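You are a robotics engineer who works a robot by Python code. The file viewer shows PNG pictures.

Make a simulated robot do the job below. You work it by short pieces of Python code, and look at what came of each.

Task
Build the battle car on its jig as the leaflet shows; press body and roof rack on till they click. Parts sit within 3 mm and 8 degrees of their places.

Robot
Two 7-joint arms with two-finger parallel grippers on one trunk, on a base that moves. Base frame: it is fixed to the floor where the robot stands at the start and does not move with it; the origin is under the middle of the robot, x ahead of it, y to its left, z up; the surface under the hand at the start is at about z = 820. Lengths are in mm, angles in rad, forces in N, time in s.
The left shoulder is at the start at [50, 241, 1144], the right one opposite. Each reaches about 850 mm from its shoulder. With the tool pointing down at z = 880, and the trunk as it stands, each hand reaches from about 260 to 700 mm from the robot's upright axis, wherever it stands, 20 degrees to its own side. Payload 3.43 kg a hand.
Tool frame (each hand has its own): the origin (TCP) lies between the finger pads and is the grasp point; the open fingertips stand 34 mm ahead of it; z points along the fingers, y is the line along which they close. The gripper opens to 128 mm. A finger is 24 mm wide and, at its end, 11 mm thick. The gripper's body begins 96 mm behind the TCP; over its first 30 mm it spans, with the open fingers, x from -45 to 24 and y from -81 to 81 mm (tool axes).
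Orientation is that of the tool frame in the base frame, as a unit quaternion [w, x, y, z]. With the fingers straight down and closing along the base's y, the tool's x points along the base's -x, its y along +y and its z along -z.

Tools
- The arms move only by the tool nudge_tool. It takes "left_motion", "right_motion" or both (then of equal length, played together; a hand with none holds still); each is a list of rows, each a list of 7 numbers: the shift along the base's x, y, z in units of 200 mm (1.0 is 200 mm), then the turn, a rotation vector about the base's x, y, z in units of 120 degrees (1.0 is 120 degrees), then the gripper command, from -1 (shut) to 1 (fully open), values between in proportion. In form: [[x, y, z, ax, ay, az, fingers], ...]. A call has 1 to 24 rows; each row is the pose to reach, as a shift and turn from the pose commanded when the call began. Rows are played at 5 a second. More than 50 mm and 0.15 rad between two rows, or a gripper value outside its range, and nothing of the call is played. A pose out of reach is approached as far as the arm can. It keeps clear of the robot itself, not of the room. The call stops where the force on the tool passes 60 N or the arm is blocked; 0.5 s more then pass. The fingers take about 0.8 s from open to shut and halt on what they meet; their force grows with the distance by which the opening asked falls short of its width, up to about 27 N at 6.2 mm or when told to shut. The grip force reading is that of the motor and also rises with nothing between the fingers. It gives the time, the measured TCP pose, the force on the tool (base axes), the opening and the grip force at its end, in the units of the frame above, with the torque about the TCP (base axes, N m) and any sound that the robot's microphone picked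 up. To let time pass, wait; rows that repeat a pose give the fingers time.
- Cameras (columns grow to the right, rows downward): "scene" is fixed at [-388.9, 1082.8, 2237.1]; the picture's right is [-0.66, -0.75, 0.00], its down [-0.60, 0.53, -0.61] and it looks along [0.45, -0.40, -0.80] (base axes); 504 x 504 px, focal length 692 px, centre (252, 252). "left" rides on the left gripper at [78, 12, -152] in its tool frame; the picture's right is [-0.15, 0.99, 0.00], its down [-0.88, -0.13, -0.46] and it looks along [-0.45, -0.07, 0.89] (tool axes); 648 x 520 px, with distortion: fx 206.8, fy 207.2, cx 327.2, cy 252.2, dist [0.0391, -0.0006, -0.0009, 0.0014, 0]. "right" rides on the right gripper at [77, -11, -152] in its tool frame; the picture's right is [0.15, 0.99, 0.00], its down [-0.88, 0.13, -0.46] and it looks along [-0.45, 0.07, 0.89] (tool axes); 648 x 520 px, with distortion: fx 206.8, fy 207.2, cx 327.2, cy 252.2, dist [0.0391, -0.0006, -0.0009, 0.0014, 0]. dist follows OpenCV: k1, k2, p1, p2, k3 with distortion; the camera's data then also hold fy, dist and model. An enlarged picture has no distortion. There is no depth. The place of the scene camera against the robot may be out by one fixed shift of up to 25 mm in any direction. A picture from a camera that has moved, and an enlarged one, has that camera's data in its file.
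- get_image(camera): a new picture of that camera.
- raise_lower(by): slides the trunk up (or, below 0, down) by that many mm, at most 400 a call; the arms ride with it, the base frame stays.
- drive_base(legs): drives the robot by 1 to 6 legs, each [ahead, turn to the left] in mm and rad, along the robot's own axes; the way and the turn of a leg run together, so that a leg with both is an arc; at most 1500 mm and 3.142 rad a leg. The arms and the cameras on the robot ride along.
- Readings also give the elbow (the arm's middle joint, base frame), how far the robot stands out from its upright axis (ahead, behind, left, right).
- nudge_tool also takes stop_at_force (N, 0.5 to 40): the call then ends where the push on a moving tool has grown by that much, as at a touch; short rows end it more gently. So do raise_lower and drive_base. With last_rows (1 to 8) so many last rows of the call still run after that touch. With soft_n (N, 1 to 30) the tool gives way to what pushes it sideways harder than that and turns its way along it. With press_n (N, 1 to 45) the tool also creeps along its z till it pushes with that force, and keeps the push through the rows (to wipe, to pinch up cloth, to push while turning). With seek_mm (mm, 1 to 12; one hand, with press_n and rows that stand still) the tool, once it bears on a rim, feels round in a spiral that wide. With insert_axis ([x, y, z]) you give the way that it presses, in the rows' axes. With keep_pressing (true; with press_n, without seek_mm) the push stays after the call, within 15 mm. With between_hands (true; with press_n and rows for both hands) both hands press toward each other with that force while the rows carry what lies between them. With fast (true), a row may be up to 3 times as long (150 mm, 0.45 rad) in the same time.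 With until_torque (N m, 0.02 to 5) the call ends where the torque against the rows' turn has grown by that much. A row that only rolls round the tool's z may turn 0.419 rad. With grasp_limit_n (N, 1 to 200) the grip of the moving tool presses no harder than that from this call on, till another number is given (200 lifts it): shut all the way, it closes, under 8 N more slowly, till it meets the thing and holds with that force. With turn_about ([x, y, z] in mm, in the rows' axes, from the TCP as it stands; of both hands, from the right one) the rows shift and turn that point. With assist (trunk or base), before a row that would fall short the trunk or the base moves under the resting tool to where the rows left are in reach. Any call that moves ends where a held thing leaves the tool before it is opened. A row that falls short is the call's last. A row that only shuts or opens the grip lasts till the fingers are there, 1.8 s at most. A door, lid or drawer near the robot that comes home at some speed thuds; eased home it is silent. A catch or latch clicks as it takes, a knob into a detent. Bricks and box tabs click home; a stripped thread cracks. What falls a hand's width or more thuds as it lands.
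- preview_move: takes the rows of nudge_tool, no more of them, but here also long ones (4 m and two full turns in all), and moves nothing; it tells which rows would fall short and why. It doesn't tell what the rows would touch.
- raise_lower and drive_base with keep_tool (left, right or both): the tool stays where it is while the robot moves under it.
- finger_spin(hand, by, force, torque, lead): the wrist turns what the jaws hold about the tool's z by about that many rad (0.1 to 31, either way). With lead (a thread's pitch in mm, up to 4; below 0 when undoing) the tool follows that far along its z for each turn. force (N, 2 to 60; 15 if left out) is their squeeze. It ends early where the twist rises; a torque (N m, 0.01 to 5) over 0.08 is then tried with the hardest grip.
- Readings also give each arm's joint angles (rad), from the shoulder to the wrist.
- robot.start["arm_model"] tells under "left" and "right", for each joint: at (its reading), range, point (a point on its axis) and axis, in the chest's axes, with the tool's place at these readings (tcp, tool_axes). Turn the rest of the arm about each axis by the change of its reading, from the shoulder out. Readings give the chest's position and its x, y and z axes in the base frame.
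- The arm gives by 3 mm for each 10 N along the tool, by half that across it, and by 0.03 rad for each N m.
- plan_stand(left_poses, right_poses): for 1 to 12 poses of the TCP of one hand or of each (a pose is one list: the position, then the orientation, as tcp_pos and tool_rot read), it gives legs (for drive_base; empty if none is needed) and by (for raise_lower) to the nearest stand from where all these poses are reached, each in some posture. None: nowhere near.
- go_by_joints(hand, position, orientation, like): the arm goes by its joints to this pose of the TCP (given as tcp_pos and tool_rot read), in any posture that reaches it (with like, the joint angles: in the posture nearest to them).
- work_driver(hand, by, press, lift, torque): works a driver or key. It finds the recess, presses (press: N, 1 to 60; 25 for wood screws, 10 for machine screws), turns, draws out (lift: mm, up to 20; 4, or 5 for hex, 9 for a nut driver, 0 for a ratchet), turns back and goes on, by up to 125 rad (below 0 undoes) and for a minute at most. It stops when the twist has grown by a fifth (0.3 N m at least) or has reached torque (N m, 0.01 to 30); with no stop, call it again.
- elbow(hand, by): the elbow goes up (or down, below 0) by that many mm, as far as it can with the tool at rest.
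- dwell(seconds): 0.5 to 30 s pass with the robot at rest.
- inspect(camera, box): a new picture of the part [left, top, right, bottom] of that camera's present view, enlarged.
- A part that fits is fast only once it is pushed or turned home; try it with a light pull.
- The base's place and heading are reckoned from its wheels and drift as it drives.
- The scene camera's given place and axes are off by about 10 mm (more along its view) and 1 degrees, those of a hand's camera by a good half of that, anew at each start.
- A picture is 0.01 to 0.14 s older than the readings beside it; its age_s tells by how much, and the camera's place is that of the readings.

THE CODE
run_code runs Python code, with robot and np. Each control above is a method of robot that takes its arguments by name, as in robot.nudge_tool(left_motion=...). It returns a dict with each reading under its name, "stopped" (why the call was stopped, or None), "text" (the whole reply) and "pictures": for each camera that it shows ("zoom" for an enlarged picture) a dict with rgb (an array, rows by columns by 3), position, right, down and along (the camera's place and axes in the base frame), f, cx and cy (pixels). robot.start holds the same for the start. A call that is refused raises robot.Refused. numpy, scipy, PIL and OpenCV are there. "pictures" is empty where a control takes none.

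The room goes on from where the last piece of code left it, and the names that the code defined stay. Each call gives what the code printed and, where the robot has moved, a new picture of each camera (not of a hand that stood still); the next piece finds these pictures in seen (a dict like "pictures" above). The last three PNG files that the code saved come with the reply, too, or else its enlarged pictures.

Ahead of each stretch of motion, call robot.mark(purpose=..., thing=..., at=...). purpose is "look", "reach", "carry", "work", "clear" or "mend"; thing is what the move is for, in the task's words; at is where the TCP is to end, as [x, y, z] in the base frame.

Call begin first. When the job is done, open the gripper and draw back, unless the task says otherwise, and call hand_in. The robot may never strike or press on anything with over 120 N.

Request:
begin()

```text
The code runs in /workdir/runs/start0.
clock: 0.0
left_tcp_pos: [394.2, 431.7, 1073.4]
left_tool_rot: [-0.001, 0.0, 1.0, 0.0]
left_ft_force: [0.9, -0.7, -0.5]
left_ft_torque: [-0.01, 0.0, 0.02]
left_gripper_width: 127.9
left_gripper_force: 0.1
left_joint angles: [-0.25, 2.056, 0.412, 1.726, 2.054, -1.616, 0.326]
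left_elbow: [104.6, 510.6, 1286.6]
right_tcp_pos: [439.5, 9.7, 1090.1]
right_tool_rot: [0.001, 0.0, 1.0, 0.001]
right_ft_force: [0.6, 1.1, -0.6]
right_ft_torque: [0.02, -0.03, -0.02]
right_gripper_width: 127.8
right_gripper_force: 0.1
right_joint angles: [1.876, 0.131, -1.388, 1.367, 1.831, -1.843, 1.299]
right_elbow: [345.1, -261.6, 1239.6]
trunk travel left (down, up): [-315.0, 86.0]
robot x, y, heading: [0.6, 0.1, -0.003]
stands out: [485.0, 280.0, 581.0, 325.0]
chest position: [0.1, 0.8, 1143.8]
chest axes: [[1.0, 0.0, 0.0], [0.0, 1.0, 0.0], [0.0, 0.0, 1.0]]
at 0 s; pictures: scene, right, left
```

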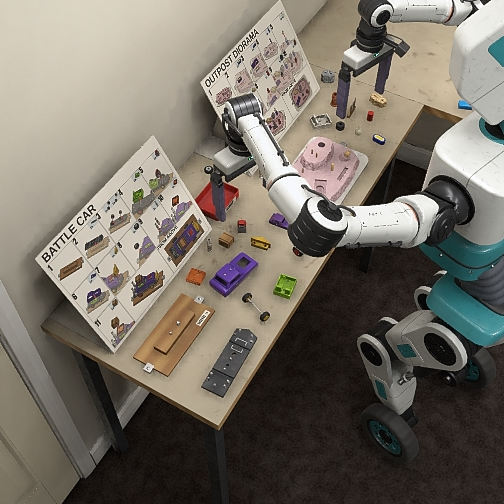

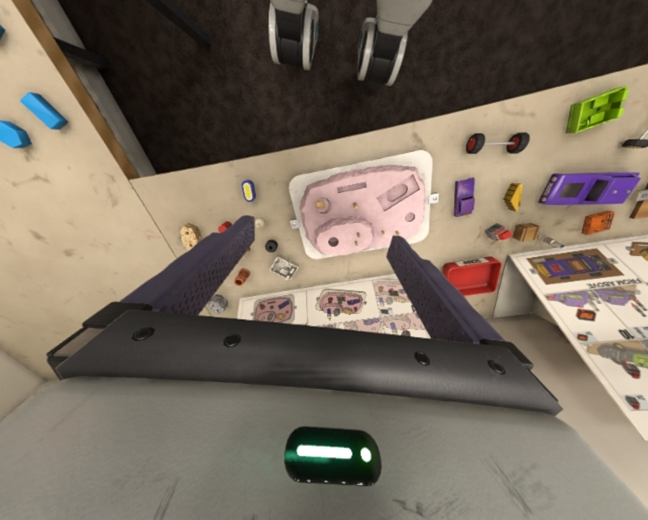

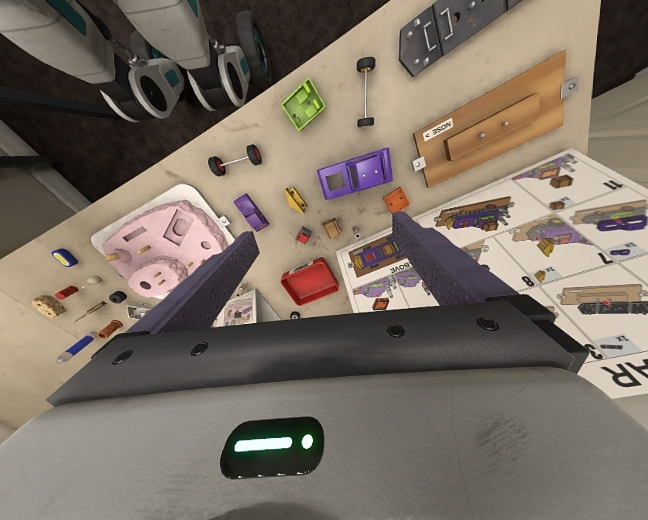

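```python
from PIL import Image
import cv2, json
print(robot.start.keys())
for k,v in robot.start['pictures'].items():
    print(k,{a:b for a,b in v.items() if a!='rgb'})
print(robot.start['arm_model'])
r=robot.inspect(camera='scene',box=[25,125,225,360])
print(r['text'])
print({a:b for a,b in r['pictures']['zoom'].items() if a!='rgb'}, r['pictures']['zoom']['rgb'].shape)
```

```text
dict_keys(['stopped', 'text', 'clock', 'left_tcp_pos', 'left_tool_rot', 'left_ft_force', 'left_ft_torque', 'left_gripper_width', 'left_gripper_force', 'left_joint angles', 'left_elbow', 'right_tcp_pos', 'right_tool_rot', 'right_ft_force', 'right_ft_torque', 'right_gripper_width', 'right_gripper_force', 'right_joint angles', 'right_elbow', 'trunk travel left (down, up)', 'robot x, y, heading', 'stands out', 'chest position', 'chest axes', 'pictures', 'arm_model'])
scene {'position': array([-388.9, 1082.8, 2237.1]), 'right': array([-0.6611, -0.7503,  0.    ]), 'down': array([-0.5969,  0.526 , -0.6059]), 'along': array([ 0.4546, -0.4006, -0.7956]), 'f': 692.4, 'cx': 252.0, 'cy': 252.0, 'age_s': 0.106}
right {'position': array([ 362.7,   -2.6, 1241.1]), 'right': array([-1.469e-01,  9.891e-01,  3.000e-04]), 'down': array([0.8806, 0.1306, 0.4555]), 'along': array([ 0.4505,  0.0672, -0.8902]), 'f': 206.8, 'cx': 327.2, 'cy': 252.2, 'fy': 207.2, 'dist': array([ 0.0391, -0.0006, -0.0009,  0.0014,  0.    ]), 'model': 'radial', 'age_s': 0.089}
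left {'position': array([ 316.8,  444.5, 1226.8]), 'right': array([ 1.447e-01,  9.895e-01, -4.000e-04]), 'down': array([ 0.881 , -0.1286,  0.4552]), 'along': array([ 0.4504, -0.0662, -0.8904]), 'f': 206.8, 'cx': 327.2, 'cy': 252.2, 'fy': 207.2, 'dist': array([ 0.0391, -0.0006, -0.0009,  0.0014,  0.    ]), 'model': 'radial', 'age_s': 0.092}
{'left': {'at': [-0.24976, 2.0553, 0.41137, 1.72543, 2.0539, -1.61583, 0.32707], 'range': [[-1.15192, 2.96706], [-0.40143, 2.56563], [-2.56563, 2.56563], [0.03491, 2.51327], [-2.86234, 2.86234], [-2.00713, 2.00713], [-3.00197, 3.00197]], 'point': [[50.0, 176.8, 0.0], [50.0, 241.2, 0.0], [60.7, 323.4, 42.0], [105.2, 511.7, 142.3], [201.3, 497.9, 155.9], [394.3, 432.5, 165.1], [394.4, 432.5, 110.1]], 'axis': [[0.0, -1.0, 0.0], [0.969, 0.0, -0.2471], [-0.1151, -0.8849, -0.4514], [0.187, 0.427, -0.8847], [-0.9462, 0.3204, -0.0454], [-0.3207, -0.9472, 0.0001], [-0.0003, 0.0002, 1.0]], 'slides': [False, False, False, False, False, False, False], 'tcp': [394.4, 432.5, -70.9], 'tool_axes': [[-1.0, -0.0005, -0.0003], [-0.0005, 1.0, -0.0002], [0.0003, -0.0002, -1.0]]}, 'right': {'at': [1.87536, 0.13073, -1.38666, 1.36589, 1.83102, -1.84307, 1.29922], 'range': [[-1.15192, 2.96706], [-0.40143, 2.56563], [-2.56563, 2.56563], [0.03491, 2.51327], [-2.86234, 2.86234], [-2.00713, 2.00713], [-3.00197, 3.00197]], 'point': [[50.0, -176.7, 0.0], [50.0, -241.1, 0.0], [138.0, -253.3, 27.7], [344.6, -262.1, 96.4], [387.6, -179.5, 127.2], [440.4, 9.7, 182.1], [440.4, 9.7, 127.1]], 'axis': [[0.0, -1.0, 0.0], [0.2999, 0.0, -0.954], [0.9458, -0.1304, 0.2973], [-0.3176, -0.1815, 0.9307], [0.2585, 0.9278, 0.2691], [0.9633, -0.2684, -0.0001], [0.0, 0.0001, -1.0]], 'slides': [False, False, False, False, False, False, False], 'tcp': [440.3, 9.7, -53.9], 'tool_axes': [[-1.0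, 0.0001, 0.0], [0.0001, 1.0, 0.0001], [0.0, 0.0001, -1.0]]}}
2.14 times; it has an f, cx and cy of its own
{'position': array([-388.9, 1082.8, 2237.1]), 'right': array([-0.6611, -0.7503,  0.    ]), 'down': array([-0.5969,  0.526 , -0.6059]), 'along': array([ 0.4546, -0.4006, -0.7956]), 'f': 1484.9, 'cx': 524.4, 'cy': 272.4, 'age_s': 0.106} (504, 504, 3)
at 0 s; pictures: 002_zoom.png
```

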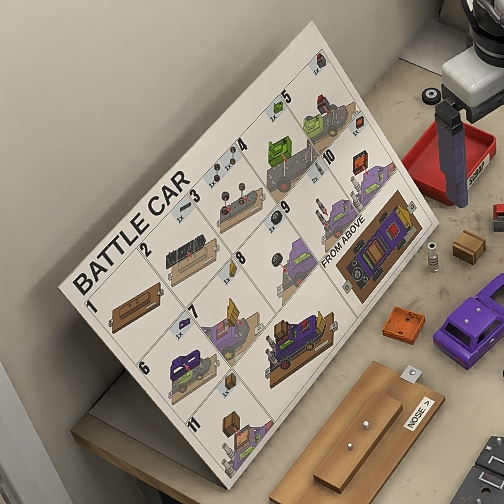

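```python
def mosaic(cam, x0,y0,nx,ny, s=84):
    rows=[]
    for j in range(ny):
        row=[]
        for i in range(nx):
            r=robot.inspect(camera=cam,box=[x0+i*s,y0+j*s,x0+(i+1)*s,y0+(j+1)*s])
            z=r['pictures']['zoom']
            if i==0 and j==0: meta={a:b for a,b in z.items() if a!='rgb'}
            row.append(z['rgb'])
        rows.append(np.hstack(row))
    meta['rgb']=np.vstack(rows)
    return meta
M0=mosaic('scene',30,90,4,4)
print({a:b for a,b in M0.items() if a!='rgb'}, M0['rgb'].shape)
Image.fromarray(M0['rgb']).save('M0.png')
```

```text
{'position': array([-388.9, 1082.8, 2237.1]), 'right': array([-0.6611, -0.7503,  0.    ]), 'down': array([-0.5969,  0.526 , -0.6059]), 'along': array([ 0.4546, -0.4006, -0.7956]), 'f': 4154.2, 'cx': 1332.0, 'cy': 972.0, 'age_s': 0.106} (2016, 2016, 3)
at 0 s; pictures: none, as the robot has not moved
```

View /workdir/runs/start0/M0.png

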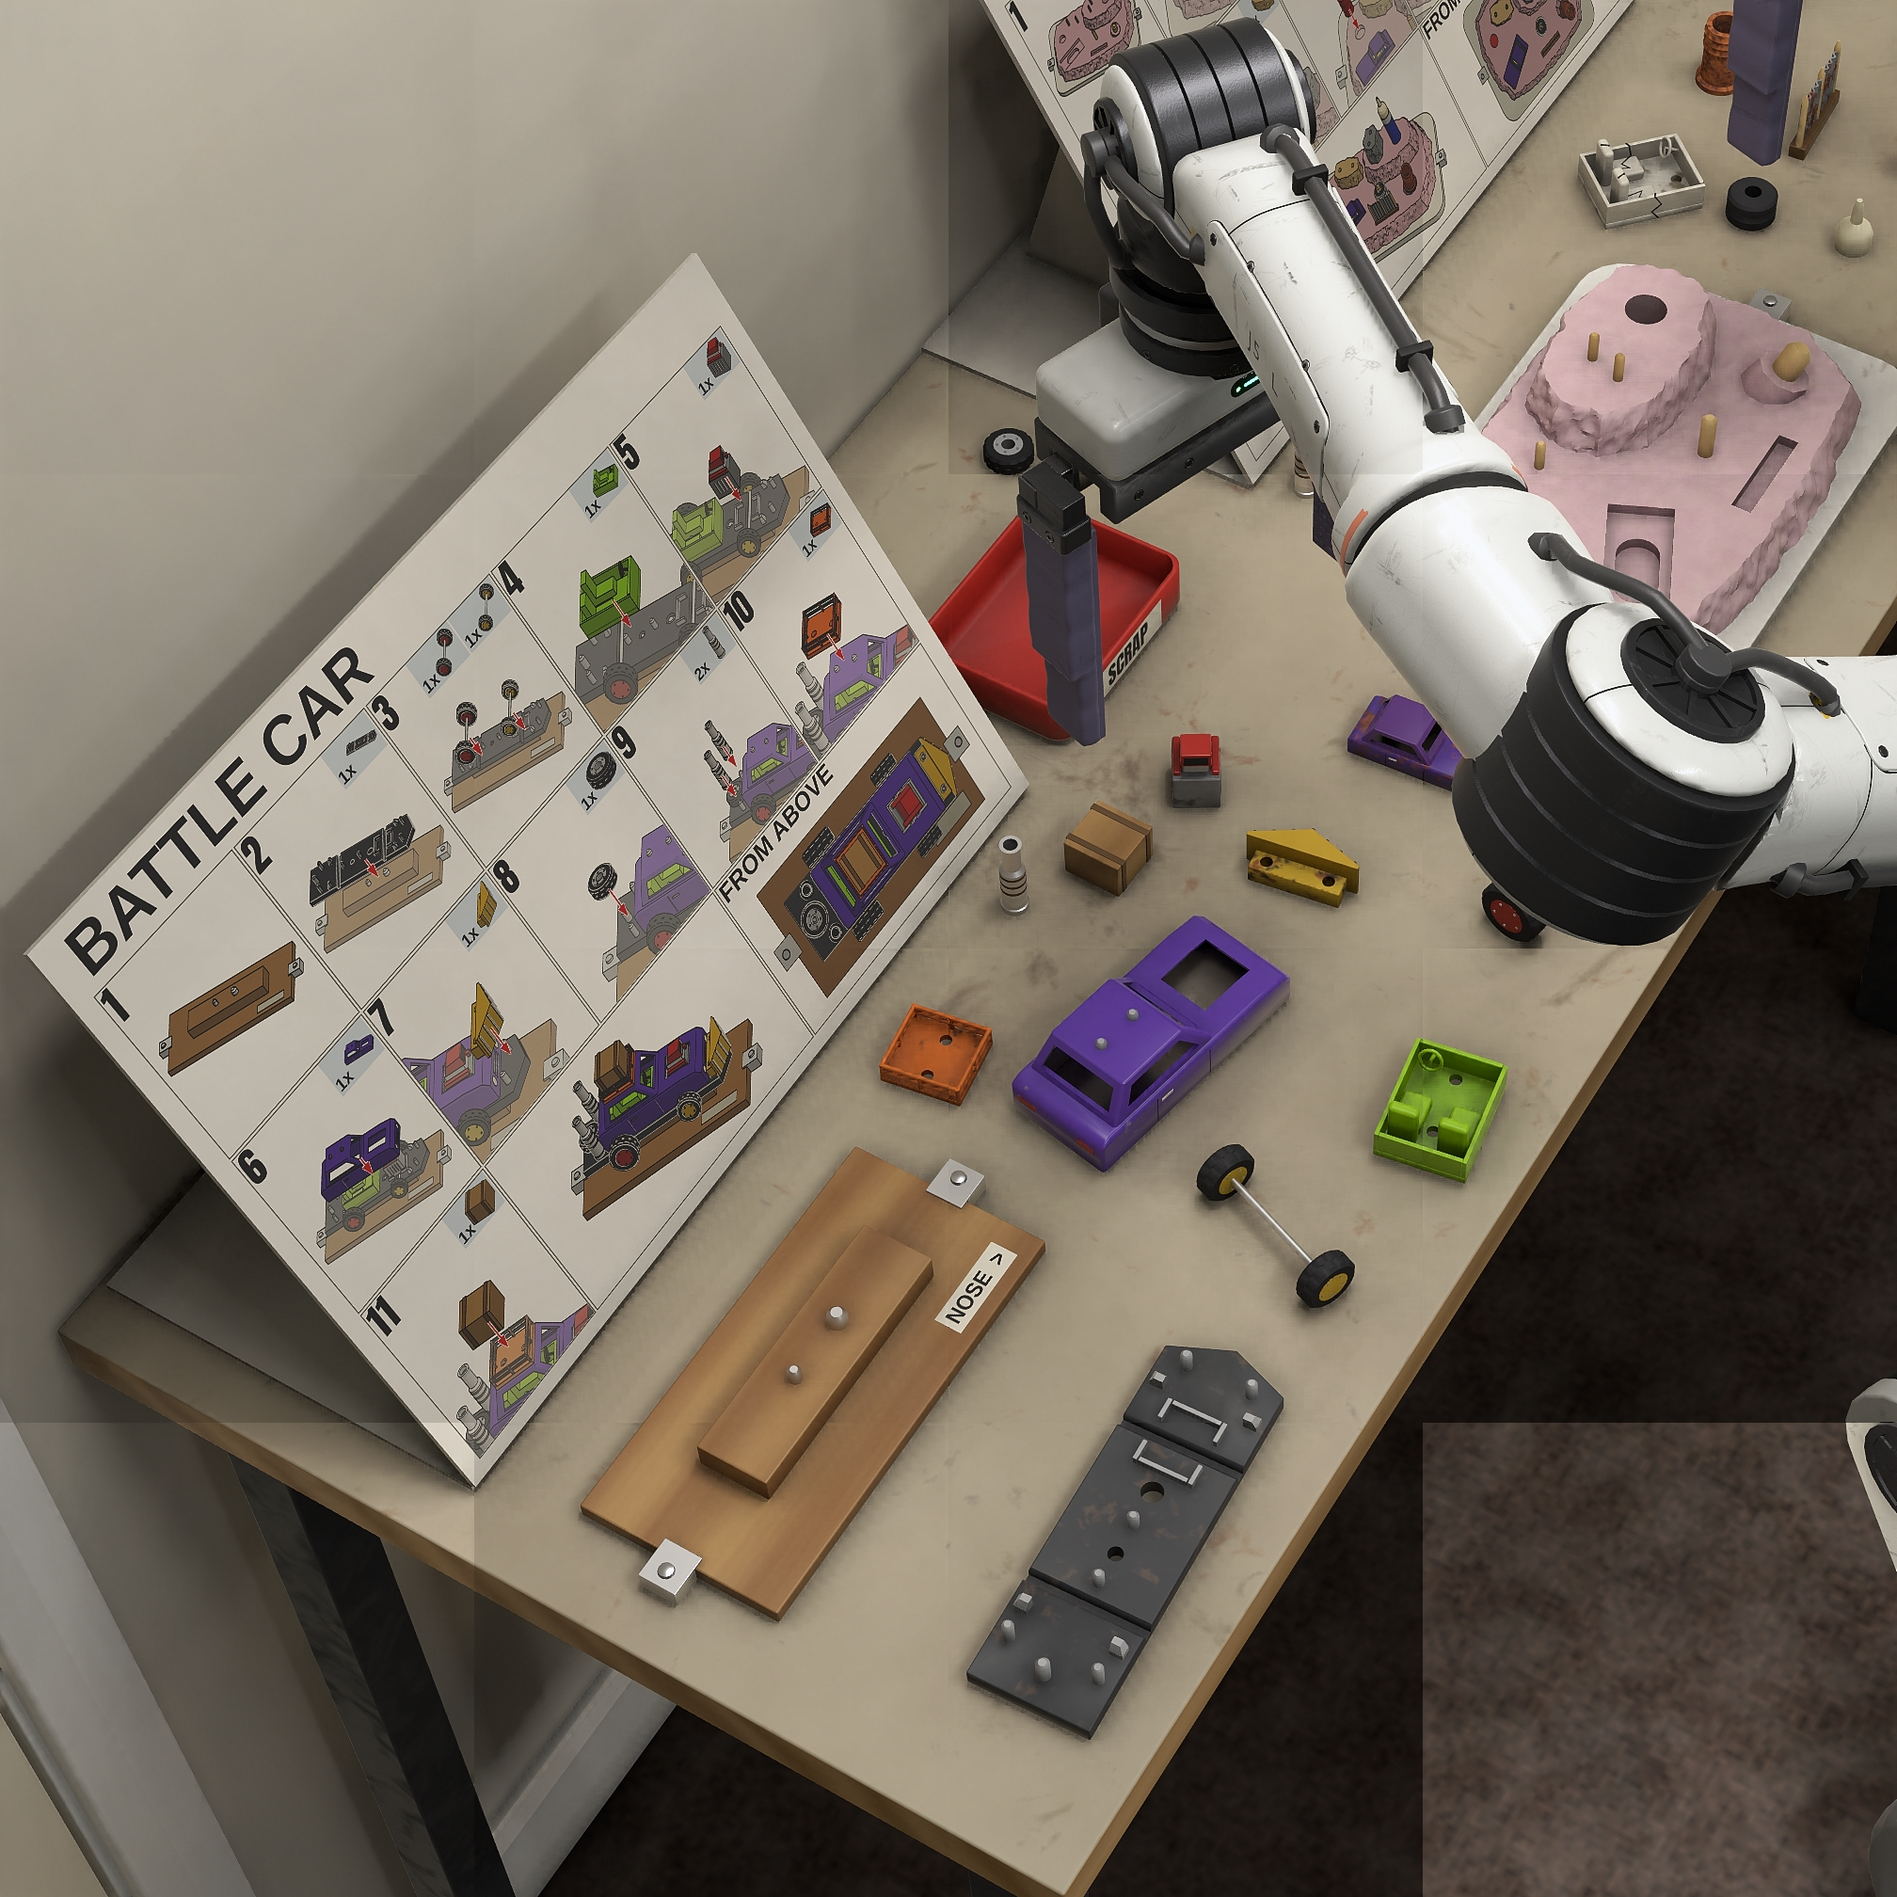

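```python
k=2016/1932
src=np.float32([[27,970],[708,260],[1047,802],[484,1516]])*k
W,H=2700,1800
dst=np.float32([[0,0],[W,0],[W,H],[0,H]])
Hm=cv2.getPerspectiveTransform(src,dst)
L=cv2.warpPerspective(M0['rgb'],Hm,(W,H),flags=cv2.INTER_CUBIC)
Image.fromarray(L[200:,:1400]).save('L1.png');Image.fromarray(L[200:,1100:]).save('L2.png')
```

```text
at 0 s; pictures: L1.png, L2.png
```

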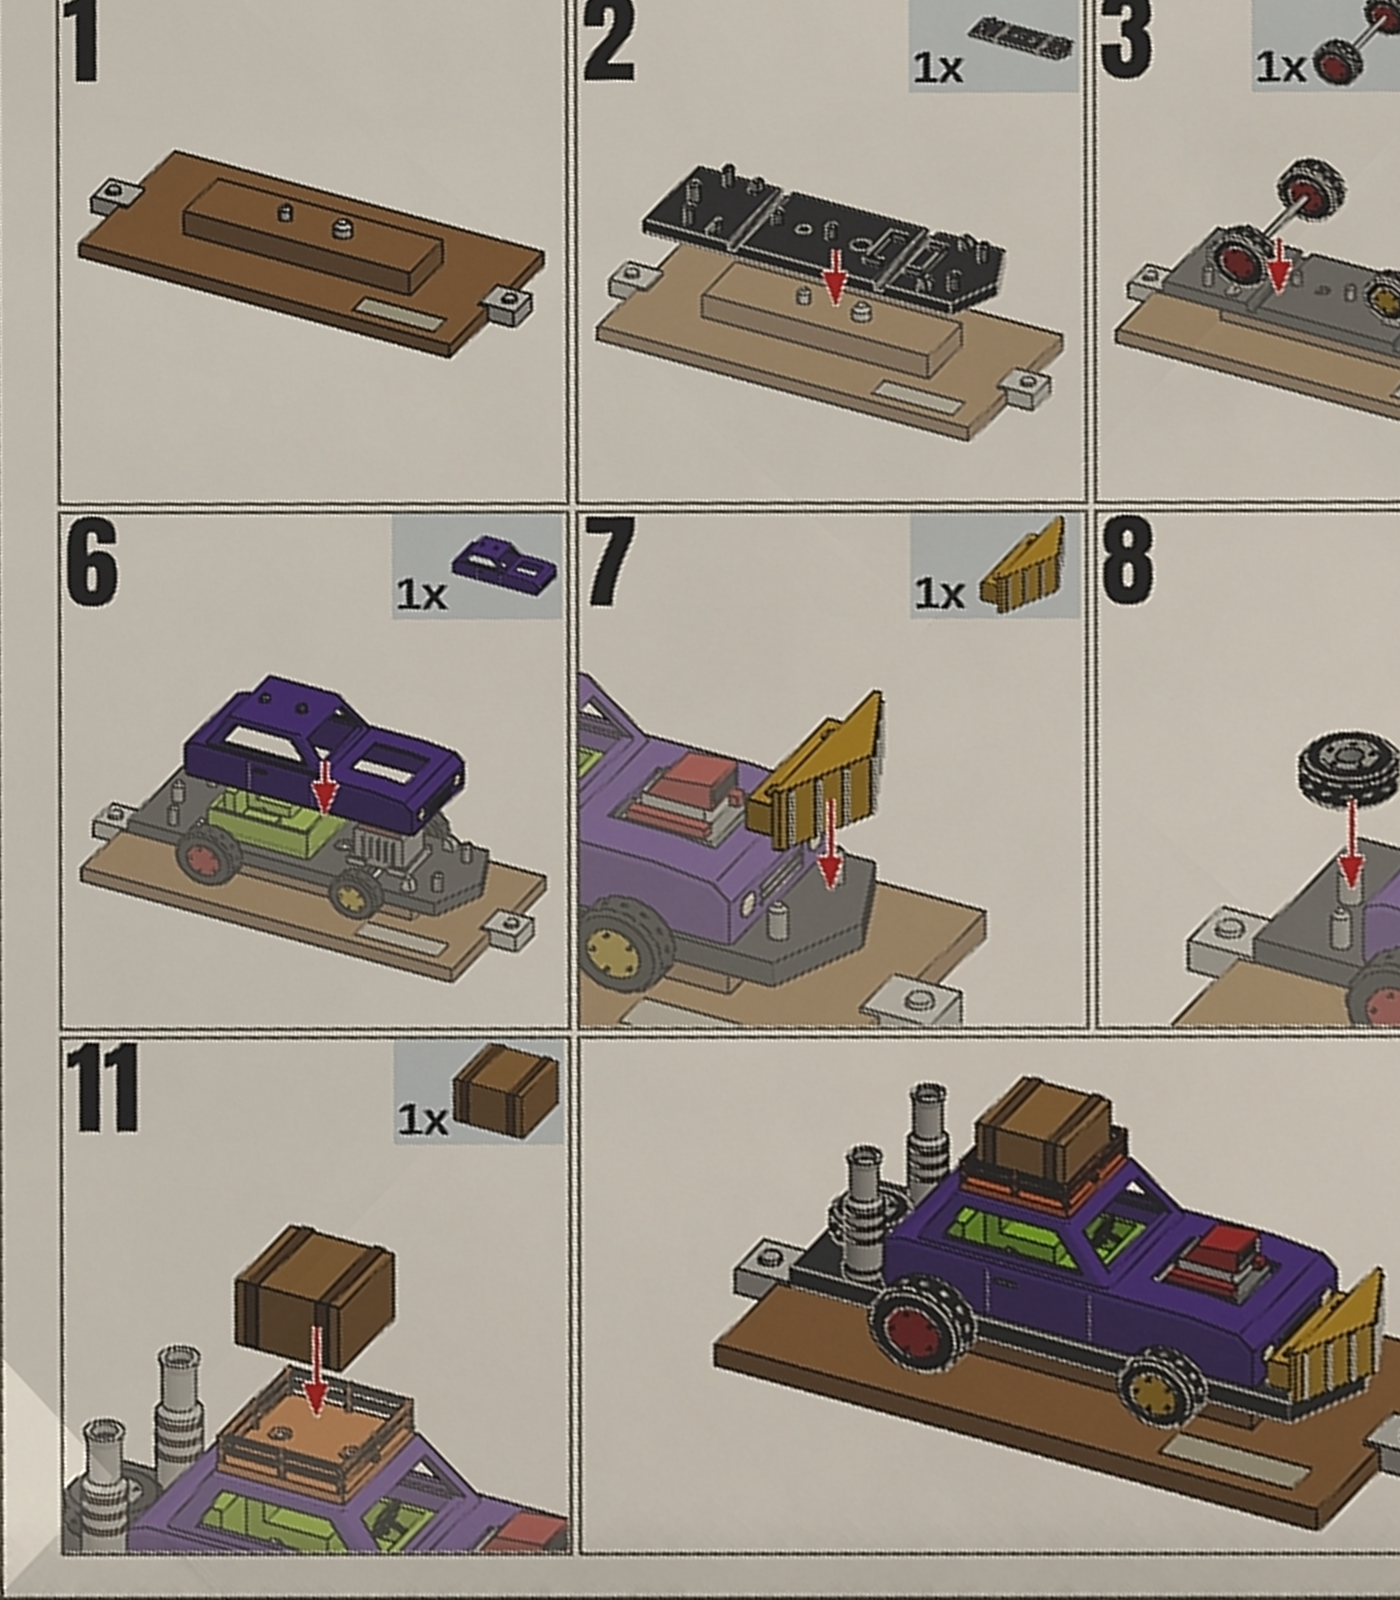

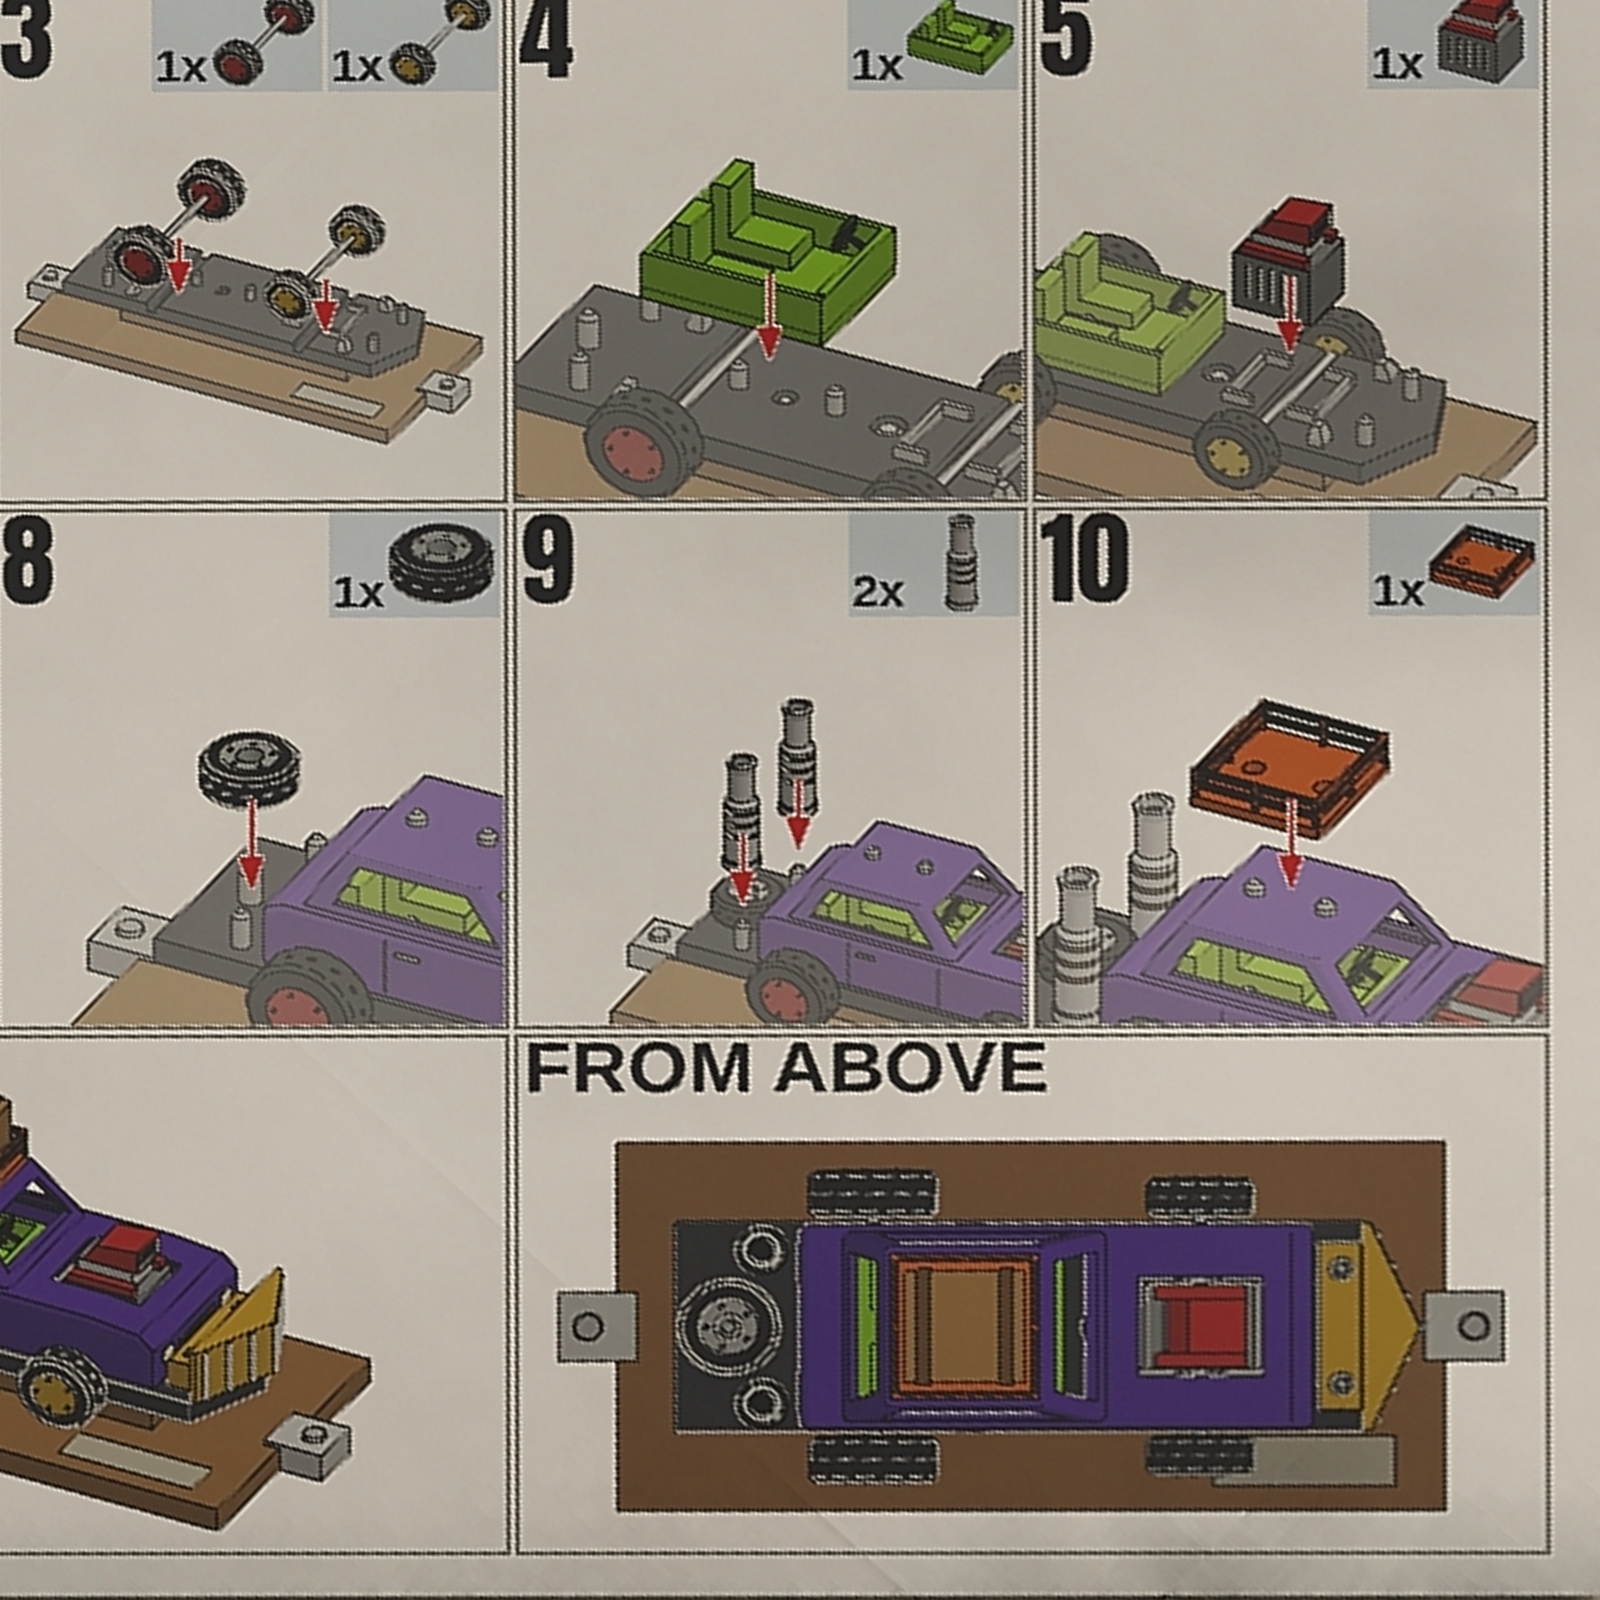

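```python
def meta(z): return {a:(np.round(b,4) if not isinstance(b,str) else b) for a,b in z.items() if a!='rgb'}
for box in ([180,40,420,232],[380,0,620,192],[230,180,400,330]):
    r=robot.inspect(camera='left',box=box)
    z=r['pictures']['zoom']; print(r['text'],meta(z),z['rgb'].shape)
import time
```

```text
2.74 times; it has an f, cx and cy of its own {'position': array([ 316.8,  444.5, 1226.8]), 'right': array([ 1.447e-01,  9.895e-01, -4.000e-04]), 'down': array([ 0.881 , -0.1286,  0.4552]), 'along': array([ 0.4504, -0.0662, -0.8904]), 'f': np.float64(566.4), 'cx': np.float64(396.3), 'cy': np.float64(565.5), 'age_s': np.float64(0.092)} (520, 648, 3)
2.85 times; it has an f, cx and cy of its own {'position': array([ 316.8,  444.5, 1226.8]), 'right': array([ 1.447e-01,  9.895e-01, -4.000e-04]), 'down': array([ 0.881 , -0.1286,  0.4552]), 'along': array([ 0.4504, -0.0662, -0.8904]), 'f': np.float64(588.7), 'cx': np.float64(-134.6), 'cy': np.float64(678.1), 'age_s': np.float64(0.092)} (520, 648, 3)
3.49 times; it has an f, cx and cy of its own {'position': array([ 316.8,  444.5, 1226.8]), 'right': array([ 1.447e-01,  9.895e-01, -4.000e-04]), 'down': array([ 0.881 , -0.1286,  0.4552]), 'along': array([ 0.4504, -0.0662, -0.8904]), 'f': np.float64(721.6), 'cx': np.float64(366.2), 'cy': np.float64(249.9), 'age_s': np.float64(0.092)} (520, 648, 3)
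at 0 s; pictures: 019_zoom.png, 020_zoom.png, 021_zoom.png
```

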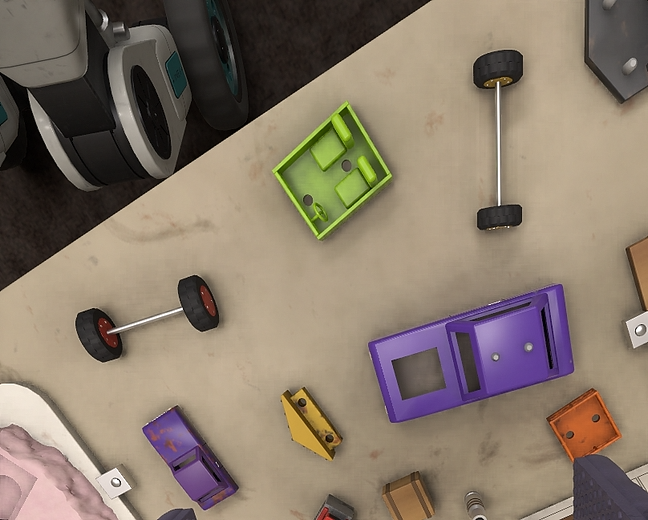

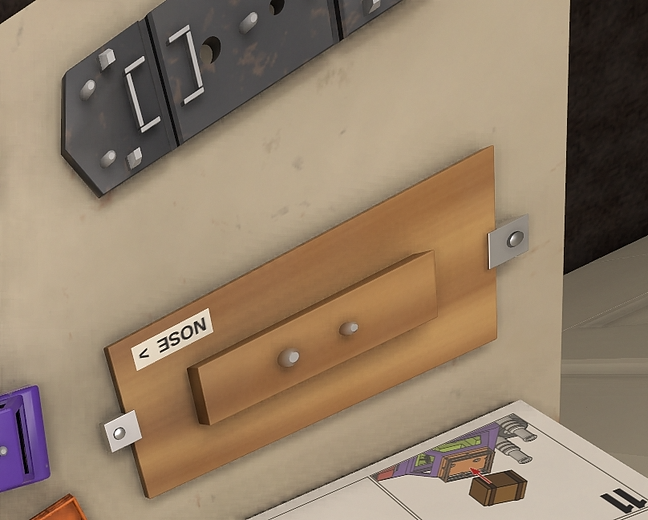

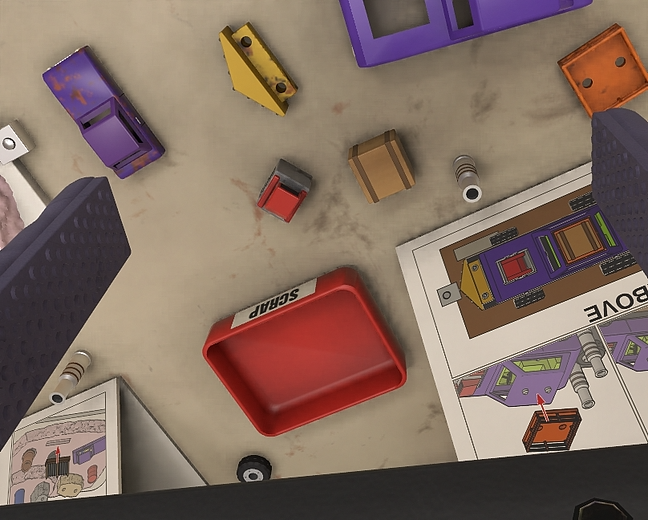

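```python
lib = r'''
import numpy as np, cv2, pickle
from PIL import Image, ImageDraw
from scipy.spatial.transform import Rotation as Rot
from scipy.optimize import least_squares
def q2R(q): return Rot.from_quat([q[1],q[2],q[3],q[0]]).as_matrix()
def R2q(R):
    q=Rot.from_matrix(R).as_quat(); return [float(q[3]),float(q[0]),float(q[1]),float(q[2])]
def orth(R):
    u,s,vt=np.linalg.svd(R); return u@vt
CAL={'scene':np.zeros(6),'left':np.zeros(6),'right':np.zeros(6)}
class View:
    # one camera at one pose, with a set of enlarged tiles
    def __init__(s,cam,name):
        s.cam=cam; s.name=name; s.tiles=[]; s.d=np.zeros(6); s.st=None
    def add(s,z):
        s.p0=np.array(z['position'],float); s.R0=orth(np.array([z['right'],z['down'],z['along']],float).T)
        s.tiles.append(dict(rgb=z['rgb'],f=float(z['f']),cx=float(z['cx']),cy=float(z['cy'])))
    def pose(s,cal=None,d=None):
        c=CAL[s.cam] if cal is None else cal
        d=s.d if d is None else d
        R=s.R0@Rot.from_rotvec(c[3:6]).as_matrix(); p=s.p0+s.R0@c[:3]
        return p+d[:3], Rot.from_rotvec(d[3:]).as_matrix()@R
    def proj(s,P,cal=None,d=None):
        p,R=s.pose(cal,d); Q=(np.asarray(P,float)-p)@R
        return Q[...,:2]/Q[...,2:3]
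    def ray(s,n):
        p,R=s.pose(); n=np.asarray(n,float)
        return p, np.concatenate([n,np.ones(n.shape[:-1]+(1,))],-1)@R.T
    def onz(s,n,z):
        p,d=s.ray(n); return p+d*((z-p[2])/d[...,2:3])
    def sample(s,n):
        out=np.zeros(n.shape[:2]+(3,),np.uint8); best=np.zeros(n.shape[:2])
        for t in s.tiles:
            h,w=t['rgb'].shape[:2]
            u=(n[...,0]*t['f']+t['cx']-0.5).astype(np.float32); v=(n[...,1]*t['f']+t['cy']-0.5).astype(np.float32)
            m=np.minimum(np.minimum(u+.5,w-.5-u),np.minimum(v+.5,h-.5-v))
            sc=np.where(m>=0,round(np.log(t['f'])*3)*1000+m,0)
            sel=sc>best
            if sel.any():
                im=cv2.remap(t['rgb'],u,v,cv2.INTER_CUBIC,borderMode=cv2.BORDER_REPLICATE)
                out[sel]=im[sel]; best[sel]=sc[sel]
        return out
def topmap(v,x0,x1,y0,y1,z,res,grid=50):
    # picture: up = +x, left = +y
    xs=np.arange(x1,x0,-res); ys=np.arange(y1,y0,-res)
    Y,X=np.meshgrid(ys,xs); P=np.stack([X,Y,np.full_like(X,z,dtype=float)],-1)
    im=v.sample(v.proj(P)).copy()
    if grid:
        ov=im.copy()
        for x in np.arange(np.ceil(x0/grid)*grid,x1,grid):
            r=int(round((x1-x)/res)); cv2.line(ov,(0,r),(im.shape[1],r),(0,255,255),1)
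        for y in np.arange(np.ceil(y0/grid)*grid,y1,grid):
            c=int(round((y1-y)/res)); cv2.line(ov,(c,0),(c,im.shape[0]),(0,255,255),1)
        im=cv2.addWeighted(im,.7,ov,.3,0)
        for x in np.arange(np.ceil(x0/grid)*grid,x1,grid):
            r=int(round((x1-x)/res)); cv2.putText(im,'x%d'%x,(2,r-2),0,.4,(0,255,255),1)
        for y in np.arange(np.ceil(y0/grid)*grid,y1,grid):
            c=int(round((y1-y)/res)); cv2.putText(im,'y%d'%y,(c+2,12),0,.4,(0,255,255),1)
    return im
def save(im,n): Image.fromarray(im).save(n)
'''
open('lib.py','w').write(lib); exec(lib)
V={}
def grab(cam,name,boxes):
    v=V.get(name) or View(cam,name)
    for b in boxes:
        v.add(robot.inspect(camera=cam,box=[int(x) for x in b])['pictures']['zoom'])
    V[name]=v; return v
def tiles(x0,y0,x1,y1,w,h,ov=0.85):
    nx=max(1,int(np.ceil((x1-x0-w)/(w*ov)))+1); ny=max(1,int(np.ceil((y1-y0-h)/(h*ov)))+1)
    xs=np.linspace(x0,x1-w,nx) if nx>1 else [(x0+x1-w)/2]; ys=np.linspace(y0,y1-h,ny) if ny>1 else [(y0+y1-h)/2]
    return [[int(x),int(y),int(x)+w,int(y)+h] for y in ys for x in xs]
t=time.time()
grab('scene','S0',tiles(30,50,440,440,84,84,0.9))
grab('left','L0',tiles(20,0,630,380,104,84))
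grab('right','R0',tiles(130,60,648,340,104,84))
for n in('S0','L0','R0'): V[n].st=robot.start
print(time.time()-t,[len(v.tiles) for v in V.values()])
save(topmap(V['S0'],-400,900,-400,1200,820,1.2,100),'a.png')
save(topmap(V['L0'],50,800,100,1100,820,0.7,50),'b.png')
```

```text
52.89981389045715 [36, 42, 24]
at 0 s; pictures: a.png, b.png
```

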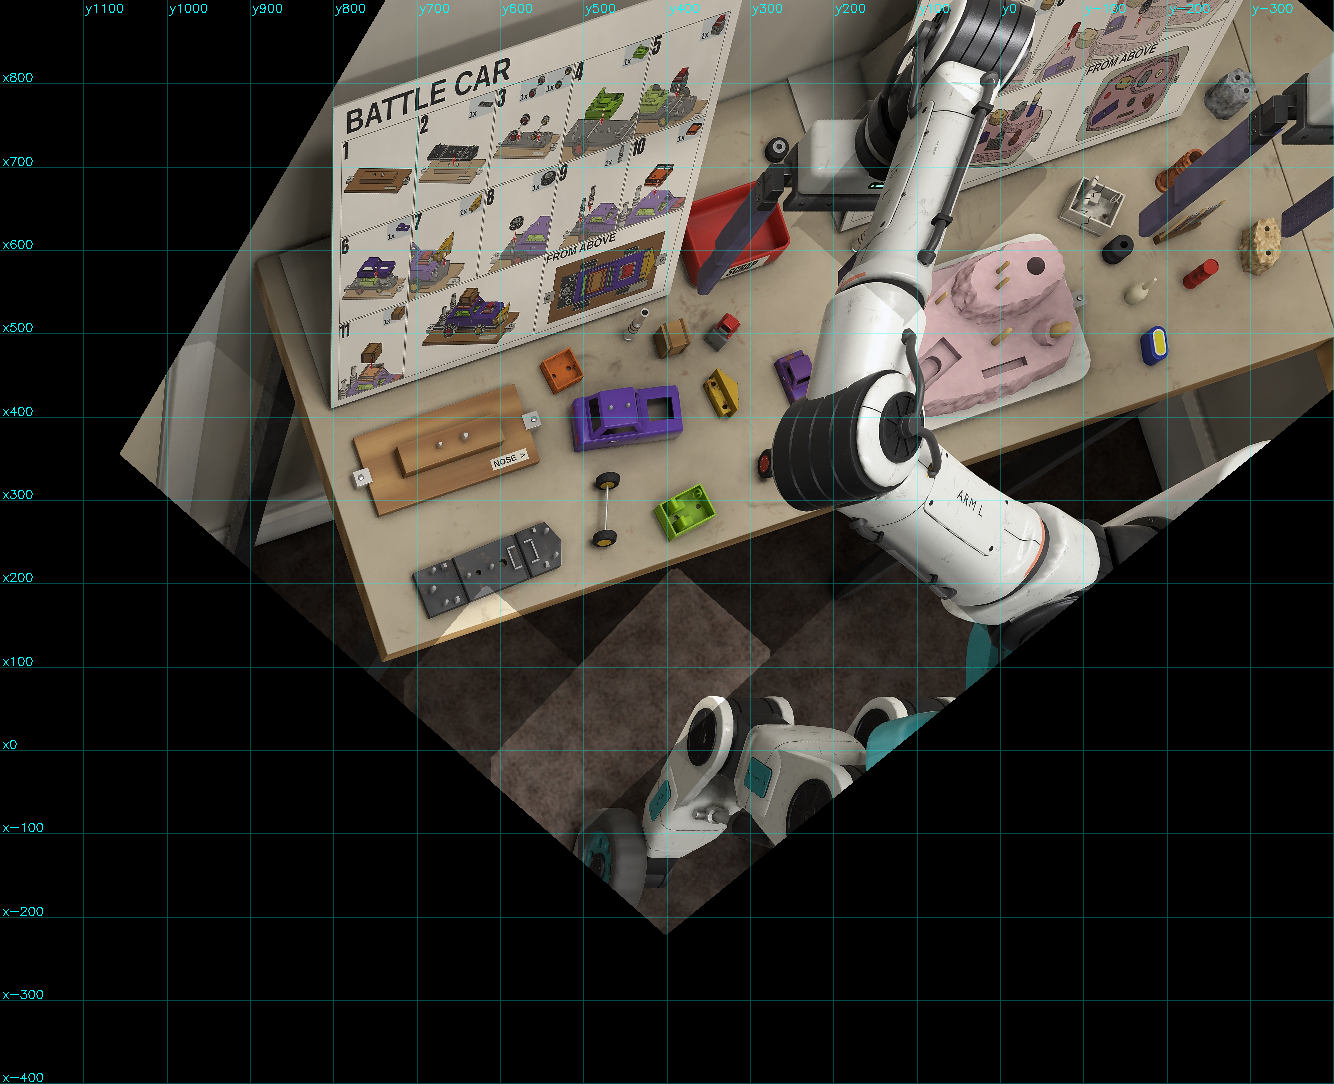

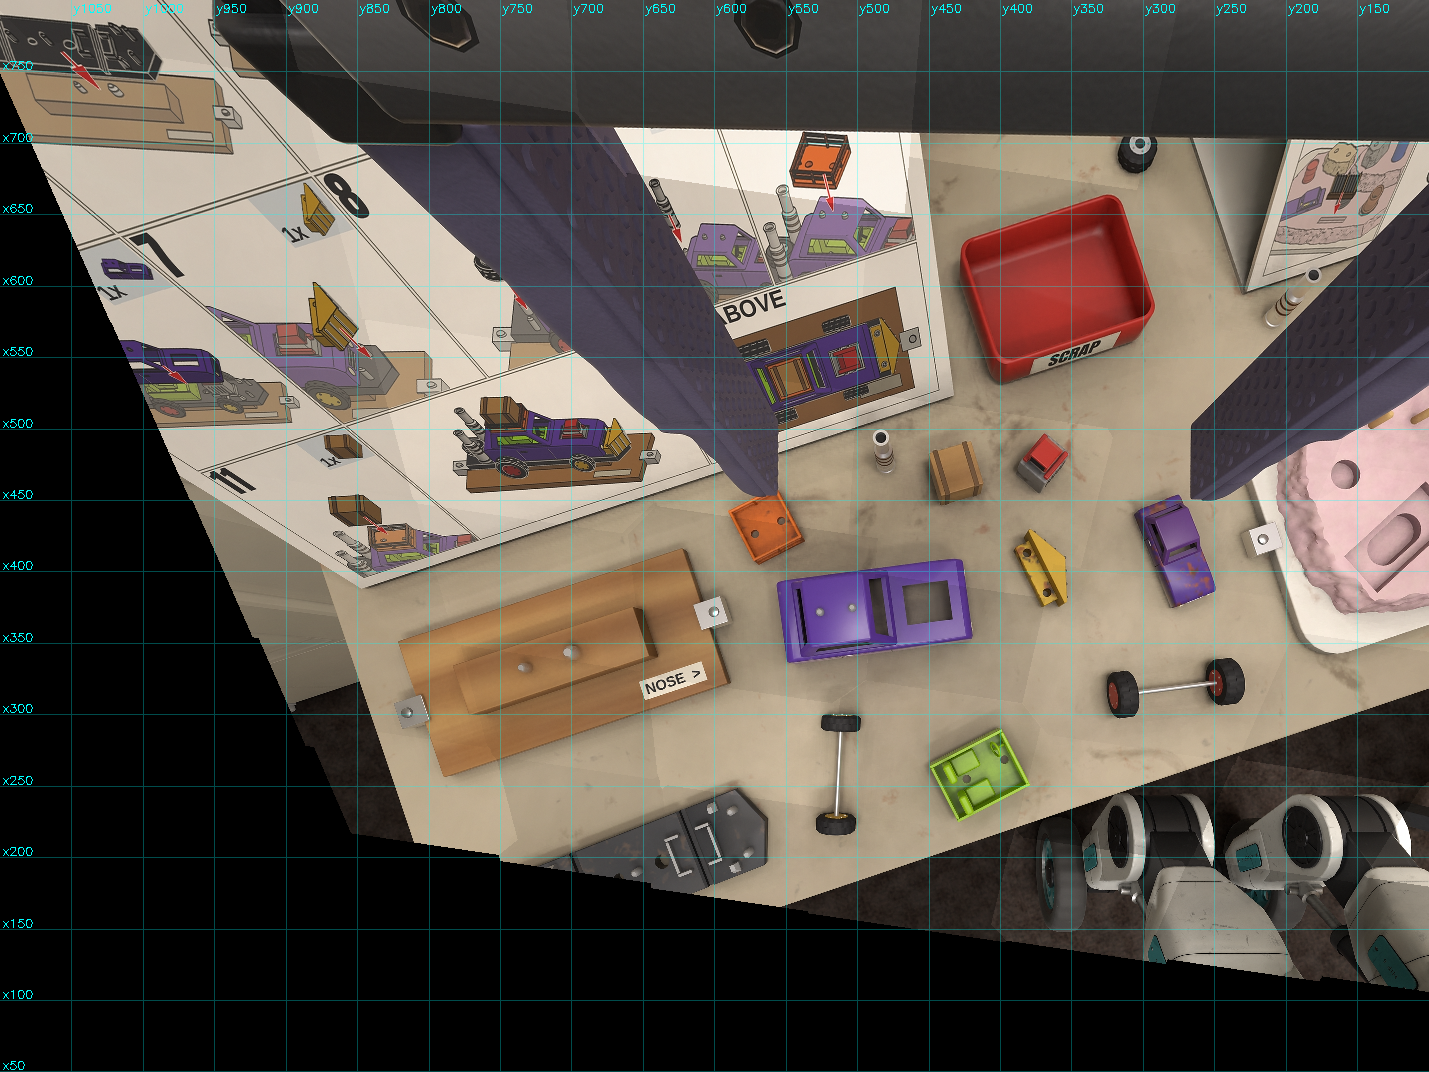

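```python
lib2=r'''
class Crop:
    # virtual pinhole view of View v, aimed at point P, half-size hw mm at that range
    def __init__(s,v,P,hw,N=700,up=None):
        s.v=v; s.N=N; p,R=v.pose(); a=np.asarray(P,float)-p; D=np.linalg.norm(a); a/=D
        if up is None: up=[0,0,1] if v.cam=='scene' else R[:,1]
        up=np.asarray(up,float); r=np.cross(a,up); r/=np.linalg.norm(r); d=np.cross(a,r)
        s.Rc=R.T@np.array([r,d,a]).T; s.f=N/2*D/hw
        U,W=np.meshgrid(np.arange(N),np.arange(N))
        s.im=v.sample(s.n(np.stack([U,W],-1))); s.raw=s.im.copy()
    def n(s,uv):
        uv=(np.asarray(uv,float)-s.N/2)/s.f
        q=np.concatenate([uv,np.ones(uv.shape[:-1]+(1,))],-1)@s.Rc.T
        return q[...,:2]/q[...,2:3]
    def uvn(s,n):
        q=np.concatenate([n,np.ones(n.shape[:-1]+(1,))],-1)@s.Rc
        return q[...,:2]/q[...,2:3]*s.f+s.N/2
    def uv(s,P): return s.uvn(s.v.proj(P))
    def onz(s,uv,z): return s.v.onz(s.n(uv),z)
    def line(s,P,col=(0,255,255),closed=False):
        cv2.polylines(s.im,[np.round(s.uv(np.asarray(P,float))*16).astype(np.int32)],closed,col,1,cv2.LINE_AA,4); return s
    def dots(s,P,col=(255,0,0),r=2):
        for u in s.uv(np.atleast_2d(np.asarray(P,float))): cv2.circle(s.im,tuple(int(x) for x in np.round(u*16)),int(r*16),col,-1,cv2.LINE_AA,4)
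        return s
    def gamma(s,g):
        s.im=(255*(s.im/255.)**g).astype(np.uint8); return s
def sheet(cs,name,cols=2):
    ims=[c.im if hasattr(c,'im') else c for c in cs]
    while len(ims)%cols: ims.append(np.zeros_like(ims[0]))
    save(np.vstack([np.hstack(ims[i:i+cols]) for i in range(0,len(ims),cols)]),name)
def tool(st,h='left'): return np.array(st[h+'_tcp_pos'],float), q2R(st[h+'_tool_rot'])
'''
open('lib2.py','w').write(lib2); exec(lib2)
np.set_printoptions(precision=3,suppress=True,linewidth=160)
print(robot.start['left_tool_rot'],robot.start['left_tcp_pos'],robot.start['left_joint angles'])
p,R=tool(robot.start); pr,Rr=tool(robot.start,'right')
cs=[Crop(V['L0'],p+R@[0,64,10],45,500).gamma(.6),Crop(V['L0'],p+R@[0,-64,10],45,500).gamma(.6),Crop(V['S0'],p+R@[0,64,0]+[20,-35,0],70,500).gamma(.6),
    Crop(V['S0'],pr+Rr@[0,64,0]+[20,-35,0],70,500).gamma(.6),Crop(V['S0'],pr+Rr@[0,-64,0]+[20,-35,0],70,500).gamma(.6)]
z=robot.inspect(camera='scene',box=[310,0,430,120])['pictures']['zoom']['rgb'][:500,:500]
sheet(cs+[z],'a.png',3)
```

```text
[-0.001, 0.0, 1.0, 0.0] [394.2, 431.7, 1073.4] [-0.25, 2.056, 0.412, 1.726, 2.054, -1.616, 0.326]
at 0 s; pictures: a.png
```

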